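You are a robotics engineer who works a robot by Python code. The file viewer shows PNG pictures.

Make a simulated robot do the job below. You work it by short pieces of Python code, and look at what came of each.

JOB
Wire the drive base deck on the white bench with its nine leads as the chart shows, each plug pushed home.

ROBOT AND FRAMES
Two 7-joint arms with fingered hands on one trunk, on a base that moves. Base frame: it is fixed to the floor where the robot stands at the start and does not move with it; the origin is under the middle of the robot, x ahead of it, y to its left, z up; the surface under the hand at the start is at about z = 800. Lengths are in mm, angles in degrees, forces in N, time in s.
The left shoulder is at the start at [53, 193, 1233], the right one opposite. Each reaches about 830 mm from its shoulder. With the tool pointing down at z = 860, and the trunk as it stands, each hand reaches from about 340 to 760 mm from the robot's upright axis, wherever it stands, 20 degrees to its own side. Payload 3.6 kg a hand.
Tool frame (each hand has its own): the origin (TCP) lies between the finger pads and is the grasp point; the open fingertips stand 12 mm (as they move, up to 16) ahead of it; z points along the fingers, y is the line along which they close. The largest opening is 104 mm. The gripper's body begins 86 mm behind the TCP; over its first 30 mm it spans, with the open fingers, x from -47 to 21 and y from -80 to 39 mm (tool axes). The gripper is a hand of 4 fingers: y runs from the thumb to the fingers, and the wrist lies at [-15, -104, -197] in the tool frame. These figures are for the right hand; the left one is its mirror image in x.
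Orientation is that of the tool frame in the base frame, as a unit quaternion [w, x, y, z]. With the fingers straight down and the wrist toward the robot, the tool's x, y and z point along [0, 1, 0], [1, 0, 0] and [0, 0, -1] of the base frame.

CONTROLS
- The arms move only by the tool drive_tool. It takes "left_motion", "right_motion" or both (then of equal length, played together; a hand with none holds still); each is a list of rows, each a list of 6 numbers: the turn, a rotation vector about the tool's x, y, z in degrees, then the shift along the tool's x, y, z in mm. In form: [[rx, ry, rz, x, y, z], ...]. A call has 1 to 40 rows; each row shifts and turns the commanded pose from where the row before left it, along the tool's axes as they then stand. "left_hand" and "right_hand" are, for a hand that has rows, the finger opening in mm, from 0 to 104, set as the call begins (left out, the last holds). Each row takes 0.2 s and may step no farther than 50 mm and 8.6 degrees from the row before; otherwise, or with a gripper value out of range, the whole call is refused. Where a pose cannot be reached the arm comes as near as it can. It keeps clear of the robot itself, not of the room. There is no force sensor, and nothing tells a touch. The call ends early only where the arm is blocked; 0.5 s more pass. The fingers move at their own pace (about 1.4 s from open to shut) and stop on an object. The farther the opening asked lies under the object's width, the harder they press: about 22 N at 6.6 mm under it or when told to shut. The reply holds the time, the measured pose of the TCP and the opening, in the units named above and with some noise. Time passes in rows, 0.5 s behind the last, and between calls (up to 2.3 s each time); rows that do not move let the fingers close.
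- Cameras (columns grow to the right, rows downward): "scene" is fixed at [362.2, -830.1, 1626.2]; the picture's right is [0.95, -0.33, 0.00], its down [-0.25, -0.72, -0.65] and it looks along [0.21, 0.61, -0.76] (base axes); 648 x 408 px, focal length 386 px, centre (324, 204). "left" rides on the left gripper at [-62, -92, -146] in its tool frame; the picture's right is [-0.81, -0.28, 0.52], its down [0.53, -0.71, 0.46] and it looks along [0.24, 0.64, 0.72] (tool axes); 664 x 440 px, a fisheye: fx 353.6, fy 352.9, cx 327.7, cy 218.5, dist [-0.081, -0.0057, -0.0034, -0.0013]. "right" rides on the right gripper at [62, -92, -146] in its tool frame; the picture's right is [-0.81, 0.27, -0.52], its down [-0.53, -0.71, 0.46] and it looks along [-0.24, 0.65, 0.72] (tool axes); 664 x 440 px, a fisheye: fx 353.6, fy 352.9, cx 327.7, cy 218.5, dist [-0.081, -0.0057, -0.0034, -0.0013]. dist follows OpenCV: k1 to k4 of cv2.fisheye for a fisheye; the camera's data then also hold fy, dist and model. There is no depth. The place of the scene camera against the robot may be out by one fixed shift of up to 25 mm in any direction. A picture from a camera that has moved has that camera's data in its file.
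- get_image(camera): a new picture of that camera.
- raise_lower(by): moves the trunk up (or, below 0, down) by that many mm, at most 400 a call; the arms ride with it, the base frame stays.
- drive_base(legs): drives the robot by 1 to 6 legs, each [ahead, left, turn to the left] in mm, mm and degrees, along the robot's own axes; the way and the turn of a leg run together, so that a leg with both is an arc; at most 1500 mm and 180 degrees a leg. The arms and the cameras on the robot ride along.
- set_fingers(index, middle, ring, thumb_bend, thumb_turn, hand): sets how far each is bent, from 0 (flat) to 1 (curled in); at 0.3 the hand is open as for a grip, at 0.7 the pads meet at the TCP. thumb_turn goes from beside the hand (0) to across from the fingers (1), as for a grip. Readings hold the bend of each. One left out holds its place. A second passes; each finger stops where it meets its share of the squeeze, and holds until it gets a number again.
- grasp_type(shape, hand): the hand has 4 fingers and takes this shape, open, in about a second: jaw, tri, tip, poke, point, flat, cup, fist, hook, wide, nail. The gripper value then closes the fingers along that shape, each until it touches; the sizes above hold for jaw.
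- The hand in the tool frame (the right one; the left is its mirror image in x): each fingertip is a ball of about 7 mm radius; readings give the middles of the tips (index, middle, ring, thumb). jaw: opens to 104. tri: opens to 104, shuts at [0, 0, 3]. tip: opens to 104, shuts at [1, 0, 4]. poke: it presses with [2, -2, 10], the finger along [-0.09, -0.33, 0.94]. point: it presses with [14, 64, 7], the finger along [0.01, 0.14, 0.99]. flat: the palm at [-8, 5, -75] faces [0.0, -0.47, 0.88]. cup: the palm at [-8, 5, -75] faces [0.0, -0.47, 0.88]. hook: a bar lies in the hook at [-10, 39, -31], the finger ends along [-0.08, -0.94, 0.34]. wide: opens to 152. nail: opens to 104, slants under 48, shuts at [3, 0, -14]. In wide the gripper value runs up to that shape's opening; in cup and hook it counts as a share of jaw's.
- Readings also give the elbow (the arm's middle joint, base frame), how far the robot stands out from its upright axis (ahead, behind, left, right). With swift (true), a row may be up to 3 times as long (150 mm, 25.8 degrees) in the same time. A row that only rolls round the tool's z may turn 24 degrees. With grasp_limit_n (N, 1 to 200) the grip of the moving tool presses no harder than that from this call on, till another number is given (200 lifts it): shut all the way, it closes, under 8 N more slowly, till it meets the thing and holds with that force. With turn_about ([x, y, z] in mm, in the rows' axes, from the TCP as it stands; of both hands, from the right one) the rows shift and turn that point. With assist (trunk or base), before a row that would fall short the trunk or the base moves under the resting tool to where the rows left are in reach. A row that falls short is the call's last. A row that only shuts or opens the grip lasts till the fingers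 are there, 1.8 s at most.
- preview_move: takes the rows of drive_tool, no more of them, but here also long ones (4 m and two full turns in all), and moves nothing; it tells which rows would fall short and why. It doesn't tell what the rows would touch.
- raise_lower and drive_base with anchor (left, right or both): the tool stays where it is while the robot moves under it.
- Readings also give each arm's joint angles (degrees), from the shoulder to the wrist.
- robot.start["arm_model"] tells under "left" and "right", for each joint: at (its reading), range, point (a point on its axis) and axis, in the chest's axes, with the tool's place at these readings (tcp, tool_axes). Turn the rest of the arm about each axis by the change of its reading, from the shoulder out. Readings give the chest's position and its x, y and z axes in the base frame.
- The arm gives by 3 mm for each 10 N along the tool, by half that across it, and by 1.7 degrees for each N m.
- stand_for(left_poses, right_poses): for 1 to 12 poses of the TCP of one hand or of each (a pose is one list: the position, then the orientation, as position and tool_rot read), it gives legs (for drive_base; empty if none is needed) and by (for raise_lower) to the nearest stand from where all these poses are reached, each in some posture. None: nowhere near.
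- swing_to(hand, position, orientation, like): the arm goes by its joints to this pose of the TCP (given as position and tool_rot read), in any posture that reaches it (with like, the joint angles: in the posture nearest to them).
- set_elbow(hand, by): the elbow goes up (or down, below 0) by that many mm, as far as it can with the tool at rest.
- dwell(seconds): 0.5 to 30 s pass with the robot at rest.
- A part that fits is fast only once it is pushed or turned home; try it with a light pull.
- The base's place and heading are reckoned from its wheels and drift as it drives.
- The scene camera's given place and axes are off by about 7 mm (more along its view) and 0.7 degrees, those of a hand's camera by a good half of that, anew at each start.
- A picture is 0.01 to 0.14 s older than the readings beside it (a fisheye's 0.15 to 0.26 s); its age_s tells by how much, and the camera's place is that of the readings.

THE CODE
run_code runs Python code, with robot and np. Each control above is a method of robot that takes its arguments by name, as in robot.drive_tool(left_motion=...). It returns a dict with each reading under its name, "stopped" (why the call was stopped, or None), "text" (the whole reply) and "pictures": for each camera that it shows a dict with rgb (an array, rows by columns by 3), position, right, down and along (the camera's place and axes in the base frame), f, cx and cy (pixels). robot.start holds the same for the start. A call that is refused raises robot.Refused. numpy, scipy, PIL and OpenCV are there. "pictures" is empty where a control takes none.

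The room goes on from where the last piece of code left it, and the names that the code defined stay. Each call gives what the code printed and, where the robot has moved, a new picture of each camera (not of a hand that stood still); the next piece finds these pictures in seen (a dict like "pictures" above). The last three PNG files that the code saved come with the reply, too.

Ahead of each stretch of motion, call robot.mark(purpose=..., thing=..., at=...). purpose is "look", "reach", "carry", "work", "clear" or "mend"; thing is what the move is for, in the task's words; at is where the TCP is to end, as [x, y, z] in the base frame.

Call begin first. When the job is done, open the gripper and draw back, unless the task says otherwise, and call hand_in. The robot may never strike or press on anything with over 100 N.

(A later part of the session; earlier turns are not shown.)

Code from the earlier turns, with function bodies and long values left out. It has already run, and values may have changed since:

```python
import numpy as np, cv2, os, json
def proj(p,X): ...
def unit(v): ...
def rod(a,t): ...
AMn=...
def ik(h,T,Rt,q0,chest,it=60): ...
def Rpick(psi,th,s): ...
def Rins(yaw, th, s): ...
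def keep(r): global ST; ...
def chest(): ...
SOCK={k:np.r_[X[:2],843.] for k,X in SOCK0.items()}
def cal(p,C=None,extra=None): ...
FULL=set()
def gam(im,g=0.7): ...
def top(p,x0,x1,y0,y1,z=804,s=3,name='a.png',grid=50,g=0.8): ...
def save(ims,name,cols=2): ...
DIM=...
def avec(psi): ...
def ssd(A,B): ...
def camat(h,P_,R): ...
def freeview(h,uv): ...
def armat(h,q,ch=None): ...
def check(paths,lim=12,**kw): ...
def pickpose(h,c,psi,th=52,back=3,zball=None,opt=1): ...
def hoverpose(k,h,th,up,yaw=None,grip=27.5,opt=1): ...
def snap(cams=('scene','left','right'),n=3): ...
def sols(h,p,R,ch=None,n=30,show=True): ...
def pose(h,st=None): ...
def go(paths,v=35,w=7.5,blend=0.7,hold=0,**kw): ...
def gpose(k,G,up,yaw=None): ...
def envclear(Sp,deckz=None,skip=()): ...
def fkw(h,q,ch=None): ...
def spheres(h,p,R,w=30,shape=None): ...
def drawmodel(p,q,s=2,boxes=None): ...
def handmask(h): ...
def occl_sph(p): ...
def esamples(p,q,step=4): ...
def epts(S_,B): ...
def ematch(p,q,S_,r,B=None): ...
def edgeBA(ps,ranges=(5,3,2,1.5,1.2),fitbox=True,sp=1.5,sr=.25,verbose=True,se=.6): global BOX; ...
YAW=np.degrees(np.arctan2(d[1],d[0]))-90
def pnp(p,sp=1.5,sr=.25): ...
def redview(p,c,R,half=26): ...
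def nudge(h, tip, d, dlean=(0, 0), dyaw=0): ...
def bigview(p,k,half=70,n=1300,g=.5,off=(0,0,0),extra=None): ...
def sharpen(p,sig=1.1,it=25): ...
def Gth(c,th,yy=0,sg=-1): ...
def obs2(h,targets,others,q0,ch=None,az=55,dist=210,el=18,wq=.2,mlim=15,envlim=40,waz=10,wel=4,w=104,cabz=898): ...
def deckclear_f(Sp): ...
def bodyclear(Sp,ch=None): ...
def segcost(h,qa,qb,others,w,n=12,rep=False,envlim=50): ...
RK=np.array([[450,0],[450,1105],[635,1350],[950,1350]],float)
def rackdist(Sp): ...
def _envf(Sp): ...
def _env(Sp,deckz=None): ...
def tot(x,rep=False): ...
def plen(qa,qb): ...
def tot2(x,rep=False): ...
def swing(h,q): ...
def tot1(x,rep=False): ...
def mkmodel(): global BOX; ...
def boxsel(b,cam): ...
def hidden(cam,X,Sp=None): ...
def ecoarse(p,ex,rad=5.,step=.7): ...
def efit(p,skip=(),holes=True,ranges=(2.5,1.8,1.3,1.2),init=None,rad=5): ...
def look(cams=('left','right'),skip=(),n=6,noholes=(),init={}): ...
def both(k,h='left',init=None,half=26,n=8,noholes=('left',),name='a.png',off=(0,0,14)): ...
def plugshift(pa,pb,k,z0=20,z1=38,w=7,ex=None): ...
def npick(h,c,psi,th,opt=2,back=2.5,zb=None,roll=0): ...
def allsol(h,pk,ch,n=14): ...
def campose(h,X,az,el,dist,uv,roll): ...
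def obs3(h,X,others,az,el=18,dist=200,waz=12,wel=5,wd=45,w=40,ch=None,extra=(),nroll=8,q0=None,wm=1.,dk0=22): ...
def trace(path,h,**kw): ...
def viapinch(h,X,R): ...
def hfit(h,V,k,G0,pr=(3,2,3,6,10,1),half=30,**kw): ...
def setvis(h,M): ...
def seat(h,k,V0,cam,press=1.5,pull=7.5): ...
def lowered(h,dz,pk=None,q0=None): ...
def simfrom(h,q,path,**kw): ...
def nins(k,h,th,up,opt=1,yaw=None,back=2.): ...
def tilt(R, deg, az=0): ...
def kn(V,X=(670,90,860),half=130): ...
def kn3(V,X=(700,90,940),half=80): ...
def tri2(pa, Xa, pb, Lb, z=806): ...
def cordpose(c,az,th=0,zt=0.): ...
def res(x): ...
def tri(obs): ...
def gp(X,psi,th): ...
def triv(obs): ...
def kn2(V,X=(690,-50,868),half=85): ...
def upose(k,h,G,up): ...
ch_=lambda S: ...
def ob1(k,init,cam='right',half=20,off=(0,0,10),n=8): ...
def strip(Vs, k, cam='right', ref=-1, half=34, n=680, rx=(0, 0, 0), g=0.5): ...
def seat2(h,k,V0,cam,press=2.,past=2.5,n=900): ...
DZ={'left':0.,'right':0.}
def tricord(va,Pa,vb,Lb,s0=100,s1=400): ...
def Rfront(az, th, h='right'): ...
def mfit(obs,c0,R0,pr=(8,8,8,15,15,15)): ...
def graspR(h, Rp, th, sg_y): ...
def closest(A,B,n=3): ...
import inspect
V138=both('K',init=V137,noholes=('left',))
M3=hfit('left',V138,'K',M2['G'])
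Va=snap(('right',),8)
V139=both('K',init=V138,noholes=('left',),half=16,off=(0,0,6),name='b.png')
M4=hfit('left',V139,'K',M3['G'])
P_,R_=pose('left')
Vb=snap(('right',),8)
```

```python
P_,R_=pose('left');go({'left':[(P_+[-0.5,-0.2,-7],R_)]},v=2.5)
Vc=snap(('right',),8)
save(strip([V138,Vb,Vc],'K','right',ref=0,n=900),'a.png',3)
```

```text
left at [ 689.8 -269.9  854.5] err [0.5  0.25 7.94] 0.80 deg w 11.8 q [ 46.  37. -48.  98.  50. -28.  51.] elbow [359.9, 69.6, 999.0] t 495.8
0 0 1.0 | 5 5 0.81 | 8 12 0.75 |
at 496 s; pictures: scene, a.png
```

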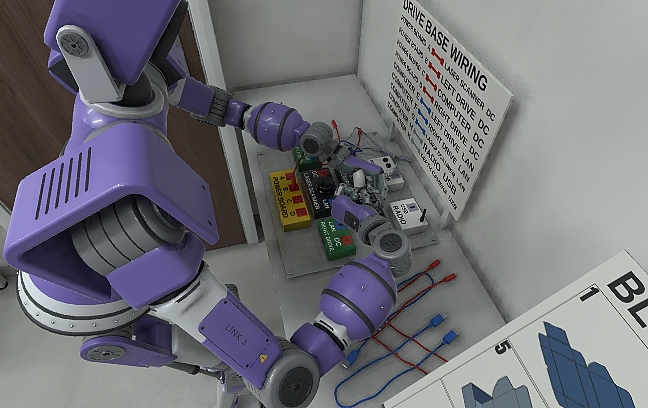

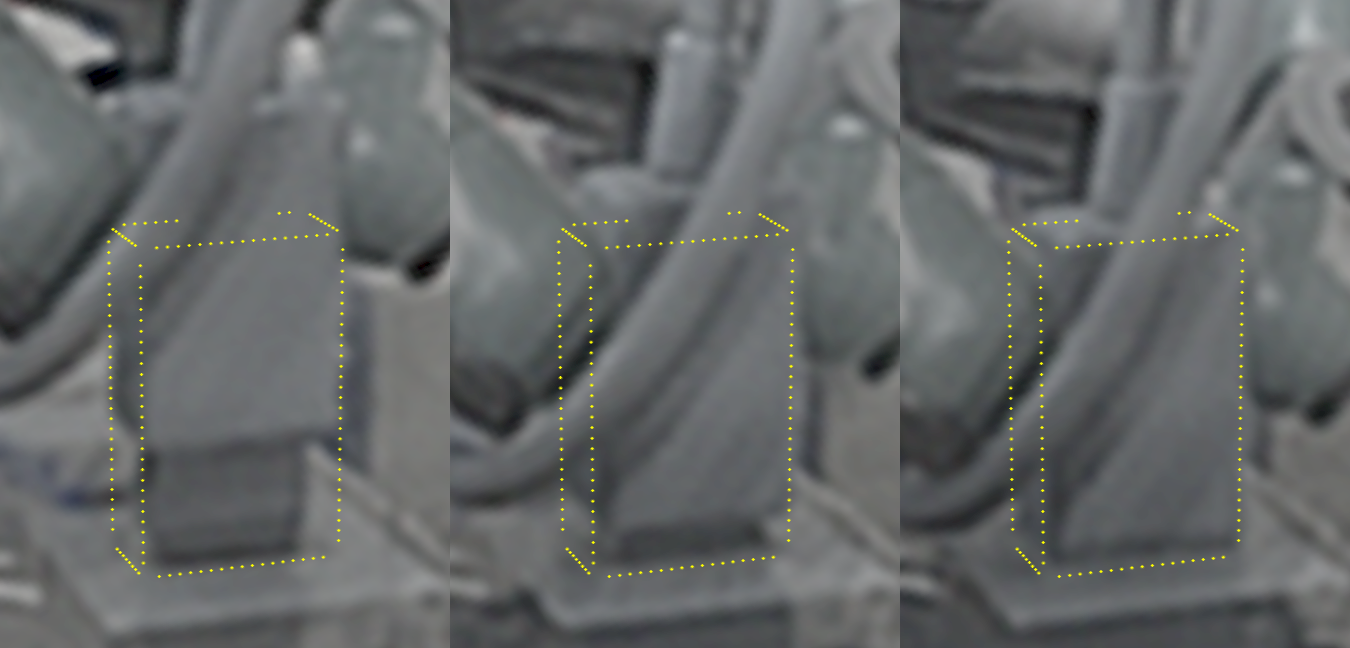

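```python
Vd,Ve=seat2('left','K',Vc,'right',press=2.,past=2.0)
```

```text
left at [ 691.9 -269.5  852.7] err [2.6  0.65 8.14] 0.85 deg w 12.2 q [ 46.  37. -48.  97.  50. -28.  50.] elbow [359.9, 69.6, 999.0] t 496.7
left at [ 690.2 -269.1  855.7] err [0.9  1.05 1.  ] 0.16 deg w 11.6 q [ 46.  37. -47.  98.  49. -30.  51.] elbow [359.6, 70.6, 999.1] t 498.0
Traceback (most recent call last):
  File "code361", line 1, in <module>
    Vd,Ve=seat2('left','K',Vc,'right',press=2.,past=2.0)
          ~~~~~^^^^^^^^^^^^^^^^^^^^^^^^^^^^^^^^^^^^^^^^^
  File "code256", line 4, in seat2
    save(strip([V0,Va,Vb],k,cam,ref=0,n=n),'a.png',3);return Va,Vb
         ~~~~~^^^^^^^^^^^^^^^^^^^^^^^^^^^^
  File "code255", line 3, in strip
    q0=cal(Vs[ref][cam],extra=Vs[ref][cam]['pnp']);ims=[];vs=[]
                              ~~~~~~~~~~~~^^^^^^^
KeyError: 'pnp'
at 498 s; pictures: scene
```

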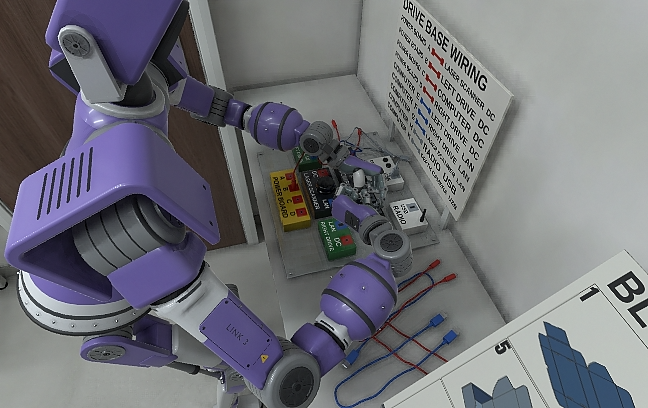

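```python
Vd=snap(('right',),8)
P_,R_=pose('left');go({'left':[(P_+[0,0,4.0],R_)]},v=3,hold=1)
Ve=snap(('right',),8)
save(strip([V138,Vc,Vd,Ve],'K','right',ref=0,n=900),'a.png',4)
```

```text
left at [ 689.  -270.7  858.4] err [-0.3  -0.55 -0.3 ] 0.33 deg w 11.3 q [ 46.  37. -47.  99.  48. -30.  52.] elbow [361.5, 71.3, 994.5] t 499.8
0 0 1.0 | 8 12 0.75 | 0 11 0.74 | -6 6 0.78 |
at 500 s; pictures: scene, a.png
```

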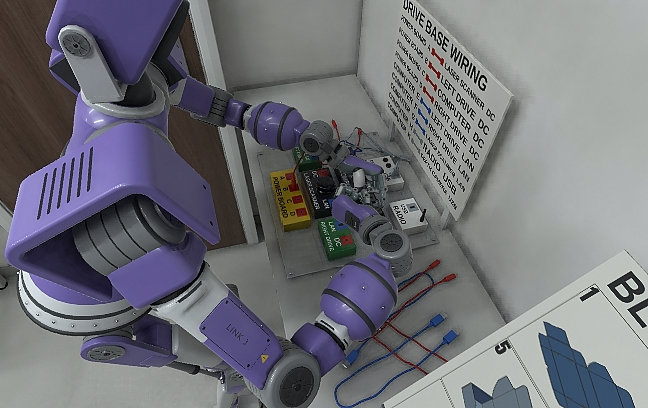

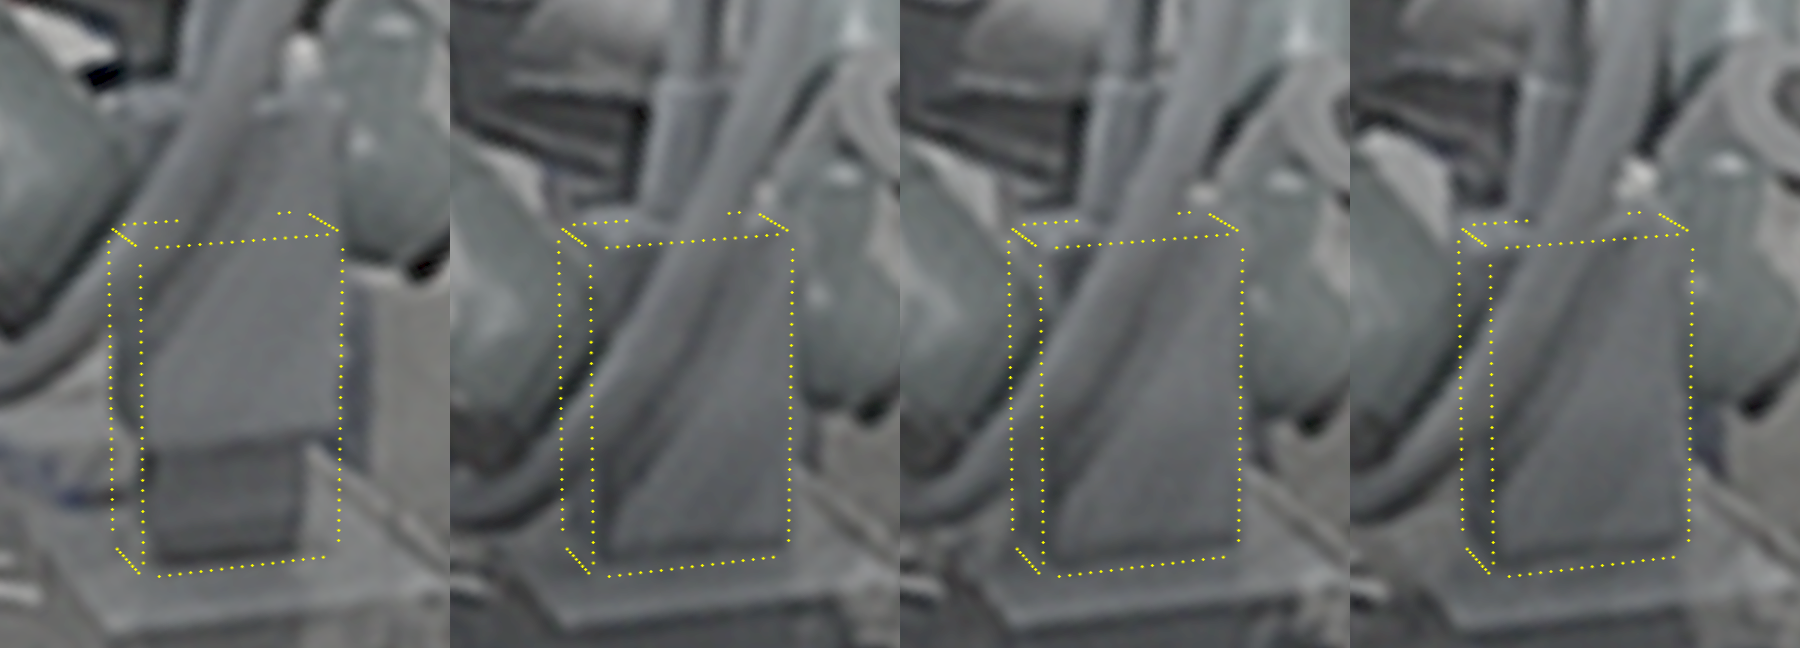

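```python
FULL.add('K');mkmodel()
print(pose('left'),pose('right'))
```

```text
(array([ 689.3 , -270.15,  858.7 ]), array([[ 0.07,  1.  ,  0.  ],
       [ 0.67, -0.04, -0.74],
       [-0.74,  0.05, -0.67]])) (array([ 624.49, -274.21,  933.29]), array([[-0.11, -0.85,  0.52],
       [-0.18,  0.53,  0.83],
       [-0.98,  0.  , -0.21]]))
at 500 s; pictures: none, as the robot has not moved
```

```python
Rr=Rpick(14,45,1);Pr=np.array([600,-585,960.])
q,e,pts=ik('right',Pr,Rr,np.array(ST['right_joint angles'],float),chest(),40);print(q.round(),e,pts[3].round())
oth=[np.r_[spheres('right',Pr,Rr,30),armat('right',q)]]
o=obs3('left',np.array([620,-520,802.]),oth,-75,el=55,dist=330,waz=25,wel=8,wd=40)
OL=o
```

```text
[-15.  82.  19. 115. -52.  40.  53.] 0.04830014108094324 [ 232. -799. 1185.]
J 0.4 az/el/d -76 54 330 uv [507. 358.] tcp [ 672. -363.  918.] cam [ 574. -333. 1070.] q [ 50.  19. -47. 111.  18. -67.  69.] elbow [395. -22. 972.] env 85 deck 40 other 189 body 174 turn 13
J 0.5 az/el/d -78 55 330 uv [513. 314.] tcp [ 656. -357.  908.] cam [ 580. -337. 1073.] q [ 55.  20. -49. 110.  25. -74.  69.] elbow [413. -20. 985.] env 91 deck 33 other 194 body 185 turn 19
J 0.5 az/el/d -77 54 330 uv [555. 322.] tcp [ 674. -339.  915.] cam [ 577. -332. 1070.] q [ 55.  21. -50. 112.  19. -74.  66.] elbow [413. -14. 987.] env 93 deck 33 other 201 body 188 turn 22
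at 500 s; pictures: none, as the robot has not moved
```

```python
ch=chest();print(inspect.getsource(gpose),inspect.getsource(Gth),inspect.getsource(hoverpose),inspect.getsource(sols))
for nm,c,psi in [('B2a',(708,-572,807),14),('B2b',(715,-614,807),18),('B1a',(488,-544,807),200),('B1b',(506,-590,807),207)]:
    for th in (52,40):
        print(nm,th,allsol('right',pickpose('right',c,psi,th),ch))
for k in ('F','G','RDLAN','LSLAN'):
    print(k,allsol('right',(SOCK[k]+[0,0,20],Rins(YAW,50,1)),ch))
print(ST['right_joint angles'])
```

```text
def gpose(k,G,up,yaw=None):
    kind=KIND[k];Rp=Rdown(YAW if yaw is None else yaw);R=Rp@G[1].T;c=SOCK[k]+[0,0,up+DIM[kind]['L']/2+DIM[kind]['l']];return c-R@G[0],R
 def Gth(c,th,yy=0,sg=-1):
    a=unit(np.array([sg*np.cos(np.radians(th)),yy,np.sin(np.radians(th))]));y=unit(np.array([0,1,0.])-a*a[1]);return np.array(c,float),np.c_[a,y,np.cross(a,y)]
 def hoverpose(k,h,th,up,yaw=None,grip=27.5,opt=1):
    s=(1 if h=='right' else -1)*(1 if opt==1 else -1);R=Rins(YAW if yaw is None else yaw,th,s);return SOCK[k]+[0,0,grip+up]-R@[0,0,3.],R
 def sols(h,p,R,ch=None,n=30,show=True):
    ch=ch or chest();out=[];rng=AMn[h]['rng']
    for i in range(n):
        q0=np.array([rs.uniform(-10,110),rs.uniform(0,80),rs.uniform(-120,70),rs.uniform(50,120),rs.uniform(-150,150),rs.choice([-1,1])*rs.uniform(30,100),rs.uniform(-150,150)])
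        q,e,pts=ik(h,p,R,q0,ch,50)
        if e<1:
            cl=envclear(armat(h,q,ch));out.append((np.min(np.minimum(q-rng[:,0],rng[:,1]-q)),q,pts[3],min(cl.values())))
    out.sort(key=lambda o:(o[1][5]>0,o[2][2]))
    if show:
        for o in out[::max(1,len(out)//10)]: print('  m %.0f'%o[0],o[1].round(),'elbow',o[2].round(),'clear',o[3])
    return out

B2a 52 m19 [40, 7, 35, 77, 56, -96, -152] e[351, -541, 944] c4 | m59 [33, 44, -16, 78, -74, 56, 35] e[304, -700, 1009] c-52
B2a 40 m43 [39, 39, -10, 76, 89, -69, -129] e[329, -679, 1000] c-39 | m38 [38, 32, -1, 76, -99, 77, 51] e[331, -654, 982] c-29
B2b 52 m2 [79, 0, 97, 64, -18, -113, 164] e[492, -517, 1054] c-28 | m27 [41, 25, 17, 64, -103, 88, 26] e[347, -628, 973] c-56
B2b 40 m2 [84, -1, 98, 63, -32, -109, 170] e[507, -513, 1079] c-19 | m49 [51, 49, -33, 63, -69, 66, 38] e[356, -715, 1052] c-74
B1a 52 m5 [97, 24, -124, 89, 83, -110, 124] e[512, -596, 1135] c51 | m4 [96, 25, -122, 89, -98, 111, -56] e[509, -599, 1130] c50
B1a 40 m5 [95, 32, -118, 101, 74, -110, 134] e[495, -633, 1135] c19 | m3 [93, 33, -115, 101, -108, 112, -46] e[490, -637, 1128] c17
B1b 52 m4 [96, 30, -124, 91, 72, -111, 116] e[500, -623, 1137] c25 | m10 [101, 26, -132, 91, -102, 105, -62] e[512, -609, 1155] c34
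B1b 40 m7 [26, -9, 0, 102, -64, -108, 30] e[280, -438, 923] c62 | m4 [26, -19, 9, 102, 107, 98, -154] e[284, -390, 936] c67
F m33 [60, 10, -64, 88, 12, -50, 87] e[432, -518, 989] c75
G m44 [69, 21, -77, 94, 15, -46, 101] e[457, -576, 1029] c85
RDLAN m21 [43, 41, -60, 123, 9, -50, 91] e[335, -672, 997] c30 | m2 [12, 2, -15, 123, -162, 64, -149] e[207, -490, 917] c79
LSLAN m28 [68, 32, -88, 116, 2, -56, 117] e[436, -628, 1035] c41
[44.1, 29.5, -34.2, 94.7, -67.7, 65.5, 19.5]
at 500 s; pictures: none, as the robot has not moved
```

```python
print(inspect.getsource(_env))
V=snap(('scene',),12)
im=top(V['scene'],400,900,-720,-330,z=804,s=3,name='a.png')
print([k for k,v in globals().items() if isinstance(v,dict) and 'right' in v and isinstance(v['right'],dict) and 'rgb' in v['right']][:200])
```

```text
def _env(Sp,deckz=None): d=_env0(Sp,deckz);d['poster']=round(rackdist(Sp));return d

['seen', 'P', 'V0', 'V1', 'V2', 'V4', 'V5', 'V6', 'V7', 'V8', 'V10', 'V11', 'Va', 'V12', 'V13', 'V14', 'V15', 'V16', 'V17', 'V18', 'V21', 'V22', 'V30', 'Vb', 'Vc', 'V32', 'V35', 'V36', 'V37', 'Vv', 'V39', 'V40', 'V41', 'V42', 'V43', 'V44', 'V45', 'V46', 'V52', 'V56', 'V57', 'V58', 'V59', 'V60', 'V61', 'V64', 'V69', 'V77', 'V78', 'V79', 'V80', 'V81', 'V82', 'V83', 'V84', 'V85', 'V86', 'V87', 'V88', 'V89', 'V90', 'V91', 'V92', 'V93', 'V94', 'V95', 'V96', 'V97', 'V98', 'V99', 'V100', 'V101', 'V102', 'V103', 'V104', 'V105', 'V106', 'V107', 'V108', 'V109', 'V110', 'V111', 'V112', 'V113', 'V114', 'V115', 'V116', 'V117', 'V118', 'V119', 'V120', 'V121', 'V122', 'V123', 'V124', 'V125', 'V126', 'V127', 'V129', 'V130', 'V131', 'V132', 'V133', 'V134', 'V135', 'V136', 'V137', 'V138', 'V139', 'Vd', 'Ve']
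at 500 s; pictures: a.png
```

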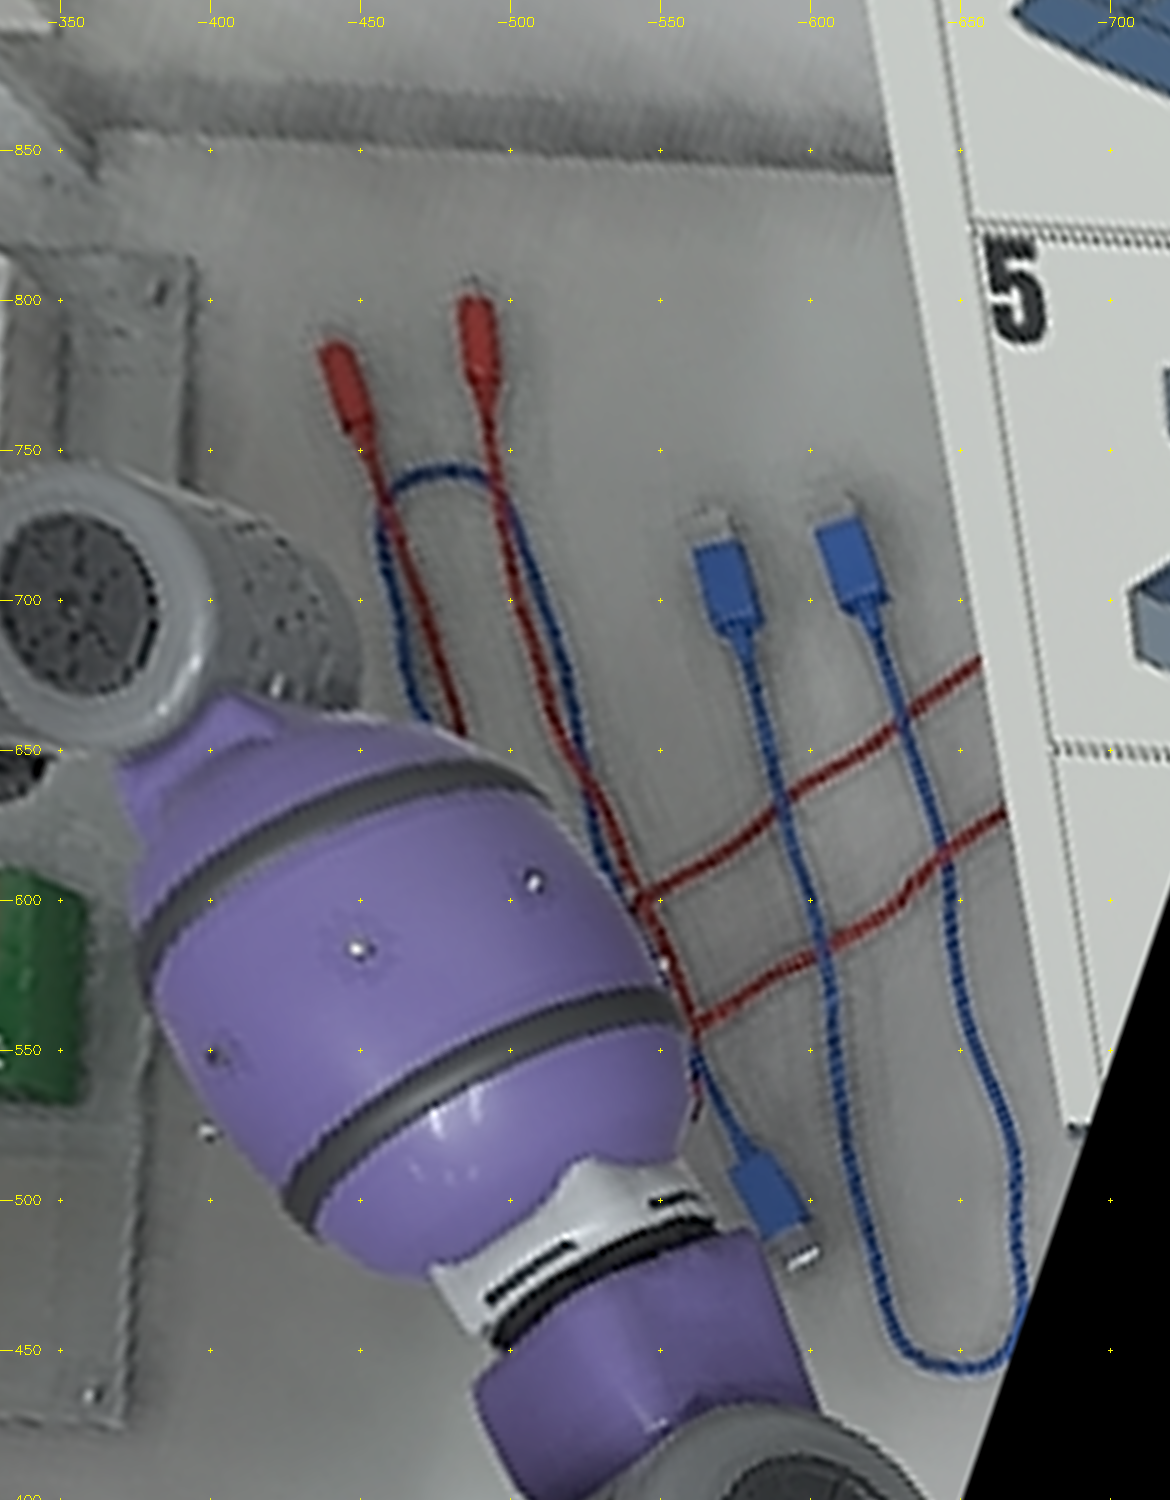

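```python
best=[]
for k,v in list(globals().items()):
    if isinstance(v,dict) and k.startswith('V'):
        for c in ('left','right'):
            if c in v and isinstance(v[c],dict) and 'rgb' in v[c] and 'along' in v[c]:
                try:
                    p=cal(v[c]);d=unit(np.array([620,-700,900.])-p['position']);best.append((round(float(d@p['along']),2),k,c,np.round(p['position']).tolist()))
                except Exception as e: pass
best.sort(reverse=True);print(best[:10])
ims=[gam(globals()[k][c]['rgb'],.7) for _,k,c,_2 in best[:4]]
save(ims,'a.png',2)
```

```text
[(0.96, 'V61', 'left', [353.0, 4.0, 885.0]), (0.96, 'V57', 'left', [394.0, 3.0, 853.0]), (0.94, 'V60', 'left', [393.0, -7.0, 814.0]), (0.94, 'V59', 'left', [395.0, -8.0, 822.0]), (0.94, 'V58', 'left', [396.0, -8.0, 829.0]), (0.94, 'V52', 'left', [395.0, 148.0, 955.0]), (0.93, 'V46', 'left', [470.0, 168.0, 868.0]), (0.92, 'Vv', 'left', [497.0, 159.0, 852.0]), (0.92, 'V45', 'left', [499.0, 159.0, 832.0]), (0.92, 'V44', 'left', [498.0, 158.0, 838.0])]
at 500 s; pictures: a.png
```

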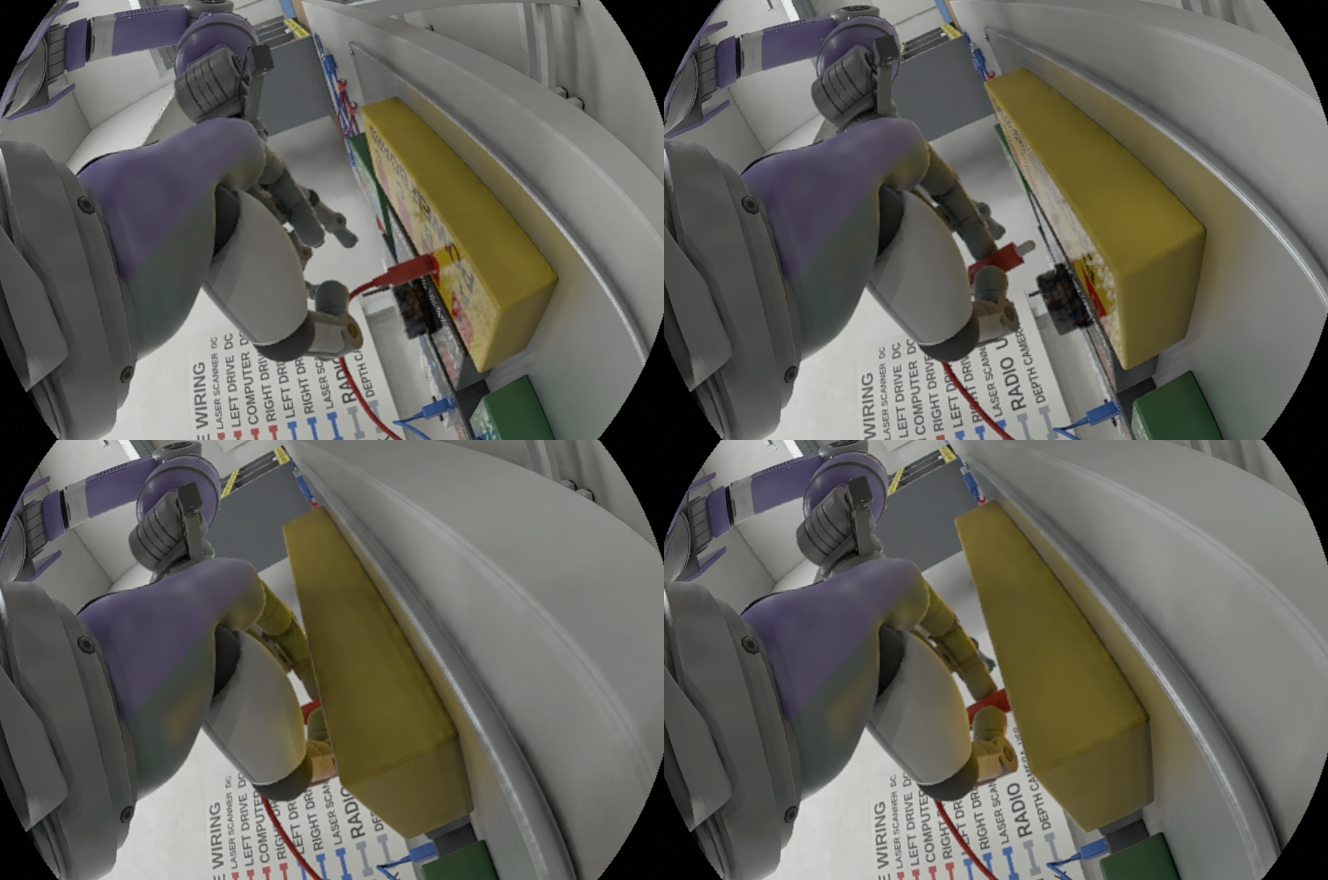

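```python
print(RK)
for nm,c,psi in [('B2a',(708,-572,807),14),('B2b',(715,-614,807),18)]:
    print(nm,allsol('left',pickpose('left',c,psi,52),ch))
print(allsol('left',hoverpose('RDLAN','left',52,0),ch))
PL,RL=pose('left');PR,RR=pose('right')
Rpark=(np.array([410,-530,1030.]),Rfront(45,30))
pth={'left':[(PL+[0,8,30],RL),(PL+[-10,20,85],RL),(OL[2][0]+[0,0,50],OL[2][1])],'right':[(PR+[-40,-60,20],RR),(PR+[-130,-170,70],Rfront(52,20)),Rpark]}
print(check(pth));trace({'right':pth['right']},'right');trace({'left':pth['left']},'left')
```

```text
[[ 450.    0.]
 [ 450. 1105.]
 [ 635. 1350.]
 [ 950. 1350.]]
B2a none
B2b none
m21 [27, 31, -33, 123, 27, -56, 56] e[282, 45, 957] c64 | m2 [54, 49, -68, 123, -162, 44, -90] e[364, 112, 1042] c81
left max err 0.3 q end [ 59.  22. -50. 116.  23. -73.  75.] elbow [ 429.  -10. 1001.] wrist [ 560. -241. 1118.]
  clear {'left': 241, 'door': 116, 'back': 150, 'chart': 108, 'poster': 362, 'bench': 46, 'deck': -6} q6 max 73 worst elbow y 133
right max err 0.2 q end [-39.  50.  56. 136. -46.  79.  29.] elbow [  80. -742. 1127.] wrist [ 368. -719. 1142.]
  clear {'left': 668, 'door': 616, 'back': 207, 'chart': 185, 'poster': -4, 'bench': 79, 'deck': 54} q6 max 79 worst elbow y -802
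rows 13 between arms 39
NOT OK: every row is in reach
False
    [ 44.  30. -34.  95. -68.  66.  19.] 0.0 [ 358. -628.  978.]
    [ 41.  34. -32. 100. -65.  66.  20.] 0.0 [ 341. -650.  983.]
    [ 33.  44. -25. 109. -60.  66.  21.] 0.0 [ 301. -695. 1004.]
    [ 21.  55. -15. 120. -55.  63.  22.] 0.0 [ 257. -741. 1046.]
    [ -2.  67.   6. 127. -46.  60.  19.] 0.2 [ 209. -777. 1109.]
    [-30.  61.  38. 133. -46.  67.  24.] 0.2 [ 140. -770. 1128.]
    [-39.  51.  55. 136. -46.  79.  29.] 0.0 [  83. -744. 1127.]
    [-39.  50.  56. 136. -46.  79.  29.] 0.0 [  80. -742. 1127.]
    [ 46.  37. -46.  99.  48. -30.  52.] 0.0 [359.  69. 998.]
    [ 46.  38. -46. 100.  48. -31.  53.] 0.0 [ 359.   71. 1000.]
    [ 47.  40. -44. 105.  49. -34.  55.] 0.0 [ 360.   81. 1009.]
    [ 48.  43. -42. 110.  49. -39.  58.] 0.0 [ 360.   93. 1019.]
    [ 49.  41. -41. 114.  45. -45.  63.] 0.0 [ 367.   89. 1019.]
    [ 52.  35. -43. 116.  36. -55.  68.] 0.1 [ 386.   60. 1008.]
    [ 55.  28. -46. 117.  29. -64.  72.] 0.1 [ 407.   26. 1002.]
    [ 58.  23. -49. 116.  24. -72.  75.] 0.0 [ 426.   -5. 1001.]
    [ 59.  22. -50. 116.  23. -73.  75.] 0.1 [ 429.  -10. 1001.]
    [ 59.  22. -50. 116.  23. -73.  75.] 0.1 [ 429.  -10. 1001.]
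at 500 s; pictures: scene
```

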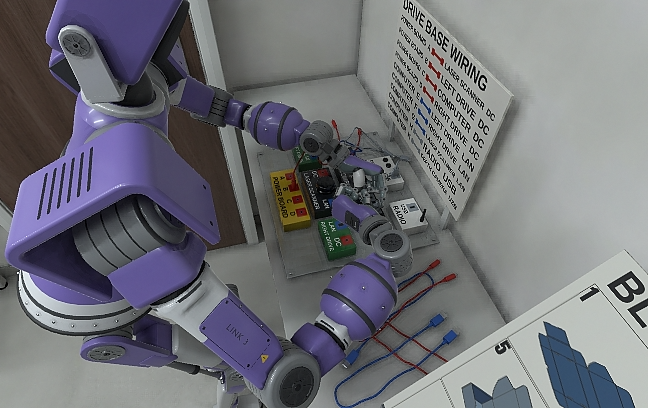

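```python
def opt(h,pk,w=30,shape='tip'):
    e=envclear(spheres(h,*pk,w,shape));return allsol(h,pk,ch,10)+'  hand poster %d deck %d bench %d'%(e['poster'],e['deck'],e['bench'])
for nm,c,psi in [('B2a',(708,-572,807),14),('B2b',(715,-614,807),18),('B1a',(488,-544,807),200),('B1b',(506,-590,807),207)]:
    for o_,th in ((2,40),(2,25),(1,25)):
        print(nm,'opt',o_,th,opt('right',pickpose('right',c,psi,th,opt=o_)))
for k in ('RDLAN','LSLAN','F','G'):
    for yaw in (YAW,YAW+180):
        for th in (40,25):
            print(k,'opt2 yaw',round(yaw),th,opt('right',hoverpose(k,'right',th,0,yaw,grip=15,opt=2)))
print(AMn['right']['rng'])
```

```text
B2a opt 2 40 m40 [27, 29, -25, 104, -19, -73, 124] e[282, -631, 954] c68 | m3 [28, 30, -26, 104, 161, 73, -55] e[285, -635, 957] c69  hand poster 101 deck 133 bench -2
B2a opt 2 25 m24 [29, 1, 0, 101, -30, -77, 83] e[301, -495, 923] c68 | m7 [32, -16, 16, 101, 141, 66, -113] e[312, -411, 936] c74  hand poster 105 deck 144 bench -2
B2a opt 1 25 m2 [112, 3, 143, 69, -85, -78, 170] e[543, -526, 1204] c23 | m6 [83, -11, 88, 69, 147, 109, 8] e[505, -461, 1076] c39  hand poster -10 deck 187 bench -2
B2b opt 2 40 m39 [33, 45, -36, 102, -9, -66, 133] e[298, -698, 1006] c30 | m3 [23, -1, 13, 102, 161, 53, -104] e[267, -492, 918] c48  hand poster 55 deck 177 bench -2
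B2b opt 2 25 m38 [30, 18, -7, 99, -14, -77, 89] e[303, -583, 939] c76 | m5 [30, 6, 5, 99, 159, 73, -104] e[304, -522, 926] c69  hand poster 60 deck 182 bench -2
B2b opt 1 25 m3 [80, 0, 80, 55, -26, -110, -169] e[498, -518, 1065] c-9 | m5 [80, 0, 81, 55, 153, 110, 10] e[500, -518, 1067] c-9  hand poster -55 deck 230 bench -2
B1a opt 2 40 m2 [92, -21, 112, 73, -102, -104, -151] e[512, -403, 1115] c127 | m2 [92, -21, 112, 73, 78, 104, 29] e[512, -403, 1115] c127  hand poster 88 deck 121 bench -2
B1a opt 2 25 m2 [103, -21, 125, 88, -102, -91, -167] e[527, -400, 1165] c117 | m3 [104, -20, 126, 88, 77, 90, 13] e[528, -403, 1169] c116  hand poster 74 deck 130 bench -2
B1a opt 1 25 m4 [18, -19, 1, 114, -65, -103, 39] e[242, -385, 933] c80 | m3 [18, -20, 1, 114, 114, 102, -141] e[242, -382, 935] c81  hand poster 155 deck 75 bench -2
B1b opt 2 40 m2 [65, 41, -60, 63, 94, -113, -84] e[416, -674, 1055] c-18 | m8 [89, -15, 107, 63, 76, 106, 26] e[514, -434, 1101] c103  hand poster 61 deck 159 bench -2
B1b opt 2 25 m2 [49, 43, -34, 79, 84, -113, -88] e[363, -691, 1028] c-10 | m6 [98, -17, 116, 79, 76, 96, 9] e[527, -423, 1141] c89  hand poster 41 deck 169 bench -2
B1b opt 1 25 m10 [19, -6, 0, 115, -53, -105, 37] e[246, -453, 918] c72 | m6 [20, -17, 7, 115, 120, 96, -150] e[250, -402, 928] c77  hand poster 113 deck 98 bench -2
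RDLAN opt2 yaw -3 40 m6 [38, -17, -53, 81, -59, -109, 22] e[329, -374, 954] c55 | m4 [101, -16, -125, 81, -123, 111, -88] e[517, -379, 1153] c91  hand poster 438 deck -5 bench 43
RDLAN opt2 yaw -3 25 m2 [42, -21, -58, 64, -63, -113, 21] e[345, -354, 969] c22 | m2 [42, -21, -58, 64, 117, 113, -158] e[345, -354, 969] c22  hand poster 438 deck -10 bench 37
RDLAN opt2 yaw 177 40 m3 [52, 10, -26, 76, 82, -112, -155] e[410, -533, 975] c91 | m45 [91, 30, -101, 76, -39, 70, 9] e[497, -619, 1122] c44  hand poster 244 deck 5 bench 43
RDLAN opt2 yaw 177 25 m2 [93, 29, -112, 69, 162, -71, 164] e[498, -616, 1122] c39 | m33 [71, 30, -73, 69, -50, 82, 1] e[454, -619, 1049] c39  hand poster 213 deck 6 bench 37
LSLAN opt2 yaw -3 40 none  hand poster 512 deck 5 bench 43
LSLAN opt2 yaw -3 25 none  hand poster 512 deck -3 bench 37
LSLAN opt2 yaw 177 40 m19 [63, 10, -47, 68, 94, -95, -153] e[451, -522, 1007] c91 | m38 [79, 18, -79, 68, -59, 77, 21] e[491, -558, 1066] c103  hand poster 319 deck 5 bench 43
LSLAN opt2 yaw 177 25 m2 [105, 8, -143, 63, -162, -68, 148] e[539, -516, 1166] c114 | m32 [93, 17, -115, 63, -13, 68, -15] e[518, -557, 1118] c95  hand poster 288 deck 6 bench 37
F opt2 yaw -3 40 none  hand poster 585 deck -7 bench 43
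F opt2 yaw -3 25 none  hand poster 585 deck -18 bench 37
F opt2 yaw 177 40 none  hand poster 391 deck 5 bench 43
F opt2 yaw 177 25 none  hand poster 360 deck -1 bench 37
G opt2 yaw -3 40 none  hand poster 541 deck -7 bench 43
G opt2 yaw -3 25 none  hand poster 541 deck -17 bench 37
G opt2 yaw 177 40 none  hand poster 347 deck -3 bench 43
G opt2 yaw 177 25 none  hand poster 316 deck -14 bench 37
[[ -66.  170.]
 [ -23.  147.]
 [-147.  147.]
 [   2.  144.]
 [-164.  164.]
 [-115.  115.]
 [-172.  172.]]
at 500 s; pictures: none, as the robot has not moved
```

```python
def Rdn(az,th=0,tl=0):
    # fingers down, tool y toward az, leaning tl toward az
    R=Rpick(az-90,th,1);return rod(avec(az+90),-np.radians(tl))@R
Rh=Rpick(14,38,-1);Ph=np.array([655,-520,985.])
pr=[(PR+[-15,-50,45],Rfront(40,25)),(np.array([610,-410,1000.]),Rdn(50,20,10)),(np.array([630,-470,1000.]),Rdn(-15,-10,0)),(Ph,Rh)]
pl=[(PL+[0,8,30],RL),(PL+[-15,35,85],RL),(PL+[-70,130,130],RL)]
print(check({'left':pl,'right':pr}));trace({'right':pr},'right')
```

```text
left max err 0.2 q end [ 38.  75. -33. 125.  74. -26.  52.] elbow [ 286.  193. 1141.] wrist [ 515.   20. 1105.]
  clear {'left': 161, 'door': 54, 'back': 150, 'chart': 108, 'poster': 453, 'bench': 46, 'deck': -6} q6 max 38 worst elbow y 201
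right max err 169.4 q end [  55.  -21.   65.  127. -162.   99.  170.] elbow [ 407. -402.  983.] wrist [ 461. -666. 1089.]
  clear {'left': 667, 'door': 578, 'back': 196, 'chart': 172, 'poster': 37, 'bench': 73, 'deck': 54} q6 max 109 worst elbow y -765
rows 35 between arms 39
NOT OK: every row is in reach
False
    [ 44.  30. -34.  95. -68.  66.  19.] 0.0 [ 358. -628.  978.]
    [ 39.  49. -33. 127. -96.  40.  81.] 0.1 [ 317. -716. 1031.]
    [  33.   42.  -22.  140. -137.   61.  149.] 0.0 [ 305. -688.  999.]
    [  36.   13.   -9.  141. -158.  100.  170.] 0.0 [ 331. -557.  940.]
    [  38.   -9.   21.  136. -162.  109.  170.] 59.3 [ 341. -452.  937.]
    [  38.  -21.   42.  135. -162.   94.  170.] 112.9 [ 337. -395.  949.]
    [  55.  -21.   65.  127. -162.   99.  170.] 169.4 [ 407. -402.  983.]
at 500 s; pictures: scene
```

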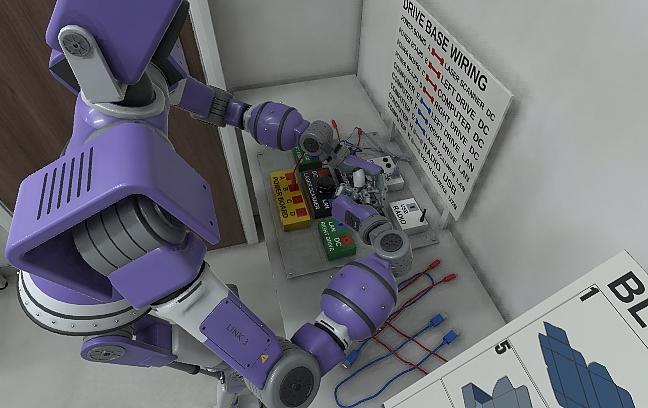

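```python
def jpath(h,q0,q1,n=12): return [np.array(q0)+(np.array(q1)-np.array(q0))*t for t in np.linspace(0,1,n+1)]
def jcheck(h,qs,other=None,w=30):
    ch=chest();oh='left' if h=='right' else 'right'
    if other is None: other=np.r_[spheres(oh,*pose(oh),ST[oh+'_gripper_width']),armat(oh,np.array(ST[oh+'_joint angles'],float),ch)]
    S=[np.r_[spheres(h,*fkw(h,q,ch),w),armat(h,q,ch)] for q in qs]
    print('tcp',[fkw(h,q,ch)[0].round().astype(int).tolist() for q in qs[::2]]);print(envclear(np.vstack(S[1:])),'other',round(min(ssd(s,other) for s in S)))
def qat(h,pk,q0): 
    q,e,pts=ik(h,*pk,np.array(q0,float),chest(),60);print('q',q.round(),'err %.1f'%e,'elbow',pts[3].round());return q
pl=[(PL+[0,8,30],RL),(PL+[-10,35,75],RL),(PL+[-10,110,100],RL)]
print(check({'left':pl}))
qL=qat('left',pl[-1],[46,50,-40,110,50,-35,52]);oL=np.r_[spheres('left',*pl[-1],24),armat('left',qL)]
Ph=np.array([670,-535,960.]);qh=qat('right',(Ph,Rh),[27,25,-25,115,-19,-73,124])
jcheck('right',jpath('right',ST['right_joint angles'],qh),oL)
c=camat('right',Ph,Rh);print(c['position'],[ (np.round(proj(c,np.array(X))).tolist(),round(freeview('right',proj(c,np.array(X))))) for X in [(708,-572,807),(615,-645,803),(560,-560,803),(600,-545,803),(740,-470,803),(500,-520,803),(445,-650,803),(690,-720,803)]])
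```

```text
left max err 0.1 q end [ 48.  60. -40. 111.  74. -32.  45.] elbow [ 332.  157. 1084.] wrist [ 575.   -0. 1075.]
  clear {'left': 188, 'door': 74, 'back': 151, 'chart': 108, 'poster': 455, 'bench': 50, 'deck': -6} q6 max 37 worst elbow y 176
rows 7 between arms 30
NOT OK: every row is in reach
False
q [ 49.  60. -40. 111.  74. -32.  45.] err 0.0 elbow [ 332.  157. 1085.]
q [  35.   28.  -23.  130.  -14. -104.  109.] err 0.0 elbow [ 321. -624.  961.]
tcp [[626, -275, 933], [698, -281, 1006], [752, -327, 1057], [780, -393, 1072], [777, -457, 1051], [740, -506, 1007], [670, -535, 960]]
{'left': 656, 'door': 621, 'back': 70, 'chart': 37, 'poster': 42, 'bench': 88, 'deck': 68} other 76
[ 607.93 -455.66 1113.22] [([327.0, 326.0], -42), ([442.0, 304.0], -157), ([462.0, 395.0], -177), ([417.0, 395.0], -132), ([243.0, 394.0], 6), ([499.0, 447.0], -214), ([576.0, 345.0], -291), ([404.0, 230.0], -119)]
at 500 s; pictures: scene
```

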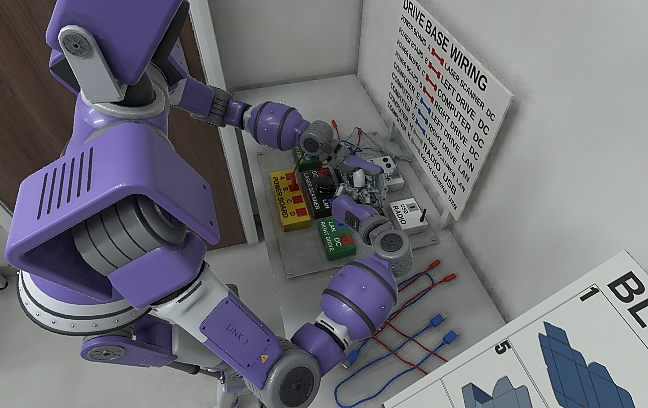

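```python
XS=[np.array(x,float) for x in [(615,-645,803),(560,-560,803),(740,-470,803),(520,-510,803),(690,-700,803)]]
o1=obs3('right',np.array([610,-570,802.]),[oL],-20,el=60,dist=330,waz=60,wel=10,wd=40,extra=XS,q0=[30,28,-25,120,-19,-40,100])
o2=obs3('right',np.array([610,-570,802.]),[oL],40,el=60,dist=330,waz=60,wel=10,wd=40,extra=XS)
```

```text
J 13.8 az/el/d -35 64 332 uv [165. 198.] tcp [ 603. -589.  998.] cam [ 491. -487. 1101.] q [  73.   63.  -55.  135.   38. -101.   17.] elbow [ 370. -755. 1138.] env 19 deck 244 other 352 body 184 turn 113
J 10.1 az/el/d -28 70 405 uv [159. 288.] tcp [ 614. -557. 1059.] cam [ 489. -507. 1183.] q [ 79.  69. -46. 133.  62. -87.  13.] elbow [ 353. -773. 1175.] env 26 deck 272 other 357 body 186 turn 102
J 11.9 az/el/d 38 38 374 uv [184. 238.] tcp [ 490. -617.  981.] cam [ 378. -754. 1031.] q [-41.  47.  54. 133. -69.  57.  21.] elbow [  66. -733. 1125.] env 31 deck 264 other 449 body 228 turn 171
J 8.9 az/el/d 19 69 406 uv [123. 207.] tcp [ 618. -559. 1082.] cam [ 475. -617. 1182.] q [ 57.  76. -20. 132. -97.  72. 124.] elbow [ 303. -788. 1173.] env 30 deck 280 other 364 body 217 turn 78
J 14.5 az/el/d 10 59 336 uv [142. 240.] tcp [ 600. -601. 1003.] cam [ 438. -599. 1089.] q [  -7.   75.   24.  138. -125.   51.  160.] elbow [ 221. -793. 1156.] env 25 deck 259 other 382 body 208 turn 100
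J 12.9 az/el/d 2 70 393 uv [126. 223.] tcp [ 610. -516. 1060.] cam [ 477. -575. 1171.] q [  66.   65.  -30.  136. -106.   83.  126.] elbow [ 351. -764. 1140.] env 24 deck 236 other 318 body 193 turn 77
at 500 s; pictures: none, as the robot has not moved
```

```python
Rpark=(np.array([470,-470,1000.]),Rfront(22,28))
pth={'left':[(PL+[0,8,30],RL),(PL+[-10,20,80],RL),(OL[2][0]+[0,10,45],OL[2][1])],'right':[(PR+[-45,-55,25],Rfront(48,15)),(PR+[-115,-140,55],Rfront(32,22)),Rpark]}
print(check(pth));trace({'right':pth['right']},'right')
```

```text
left max err 0.0 q end [ 58.  23. -49. 116.  24. -72.  74.] elbow [ 423.   -2. 1000.] wrist [ 560. -231. 1113.]
  clear {'left': 242, 'door': 117, 'back': 151, 'chart': 108, 'poster': 372, 'bench': 47, 'deck': -6} q6 max 72 worst elbow y 131
right max err 18.9 q end [-42.  58.  36. 142. -55.  38.  32.] elbow [ 108. -763. 1143.] wrist [ 369. -648. 1091.]
  clear {'left': 668, 'door': 615, 'back': 209, 'chart': 187, 'poster': 39, 'bench': 80, 'deck': 55} q6 max 66 worst elbow y -802
rows 10 between arms 39
NOT OK: right hand would fall short: row 8, 9 (row 8: joint 4 at its end (1 is at the shoulder); short by 4.0 mm and 1.0 degrees; the last pose is in reach with the trunk moved by 50.0 mm; with assist the robot looks for a place from which the rows are in reach)
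False
    [ 44.  30. -34.  95. -68.  66.  19.] 0.0 [ 358. -628.  978.]
    [ 43.  30. -34.  96. -68.  65.  20.] 0.1 [ 354. -632.  979.]
    [ 39.  35. -32. 104. -68.  60.  24.] 0.0 [ 330. -657.  983.]
    [ 33.  41. -28. 113. -69.  55.  29.] 0.0 [ 301. -685.  995.]
    [ 26.  48. -24. 121. -70.  49.  33.] 0.0 [ 271. -712. 1013.]
    [ 17.  55. -18. 129. -69.  43.  36.] 0.1 [ 242. -739. 1041.]
    [  5.  62.  -9. 135. -67.  36.  37.] 0.1 [ 215. -762. 1078.]
    [-14.  68.   7. 141. -64.  29.  37.] 0.0 [ 186. -778. 1120.]
    [-32.  65.  25. 142. -59.  32.  34.] 9.1 [ 147. -775. 1136.]
    [-40.  59.  35. 142. -56.  38.  33.] 17.7 [ 112. -763. 1138.]
    [-42.  58.  36. 142. -55.  38.  32.] 18.9 [ 108. -763. 1143.]
    [-42.  58.  36. 142. -55.  38.  32.] 18.9 [ 108. -763. 1143.]
at 500 s; pictures: scene
```

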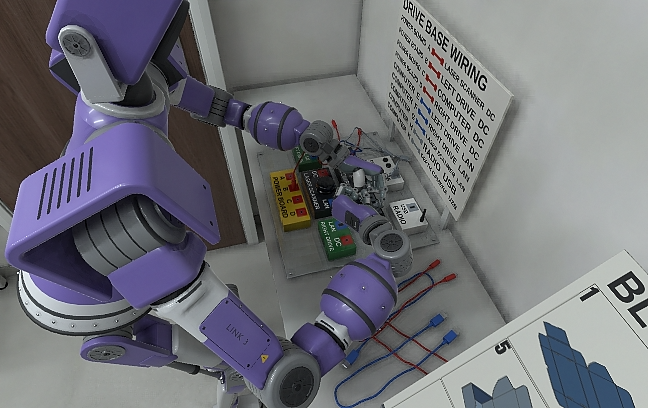

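```python
Rpark=(np.array([470,-440,930.]),Rfront(32,18))
pth={'left':[(PL+[0,8,30],RL),(PL+[-10,20,80],RL),(OL[2][0]+[0,10,45],OL[2][1])],'right':[(PR+[-50,-55,5],Rfront(50,14)),Rpark]}
ok=check(pth)
robot.mark(purpose='clear',thing='grey USB plug in socket K',at=OL[2][0].round().tolist())
keep(robot.drive_tool(left_motion=[[0]*6]*2,left_hand=26,grasp_limit_n=200))
Vr=snap(('right',),6)
save(strip([V138,Ve,Vr],'K','right',ref=0,n=900),'a.png',3)
```

```text
left max err 0.0 q end [ 58.  23. -49. 116.  24. -72.  74.] elbow [ 423.   -2. 1000.] wrist [ 560. -231. 1113.]
  clear {'left': 241, 'door': 116, 'back': 151, 'chart': 108, 'poster': 372, 'bench': 48, 'deck': -6} q6 max 72 worst elbow y 133
right max err 0.1 q end [-26.  55.   9. 132. -55.  40.   9.] elbow [ 120. -745. 1089.] wrist [ 370. -626. 1005.]
  clear {'left': 668, 'door': 615, 'back': 209, 'chart': 187, 'poster': 41, 'bench': 78, 'deck': 54} q6 max 66 worst elbow y -801
rows 9 between arms 39
NOT OK: every row is in reach
0 0 1.0 | -6 6 0.78 | 0 10 0.79 |
at 502 s; pictures: scene, left, a.png
```

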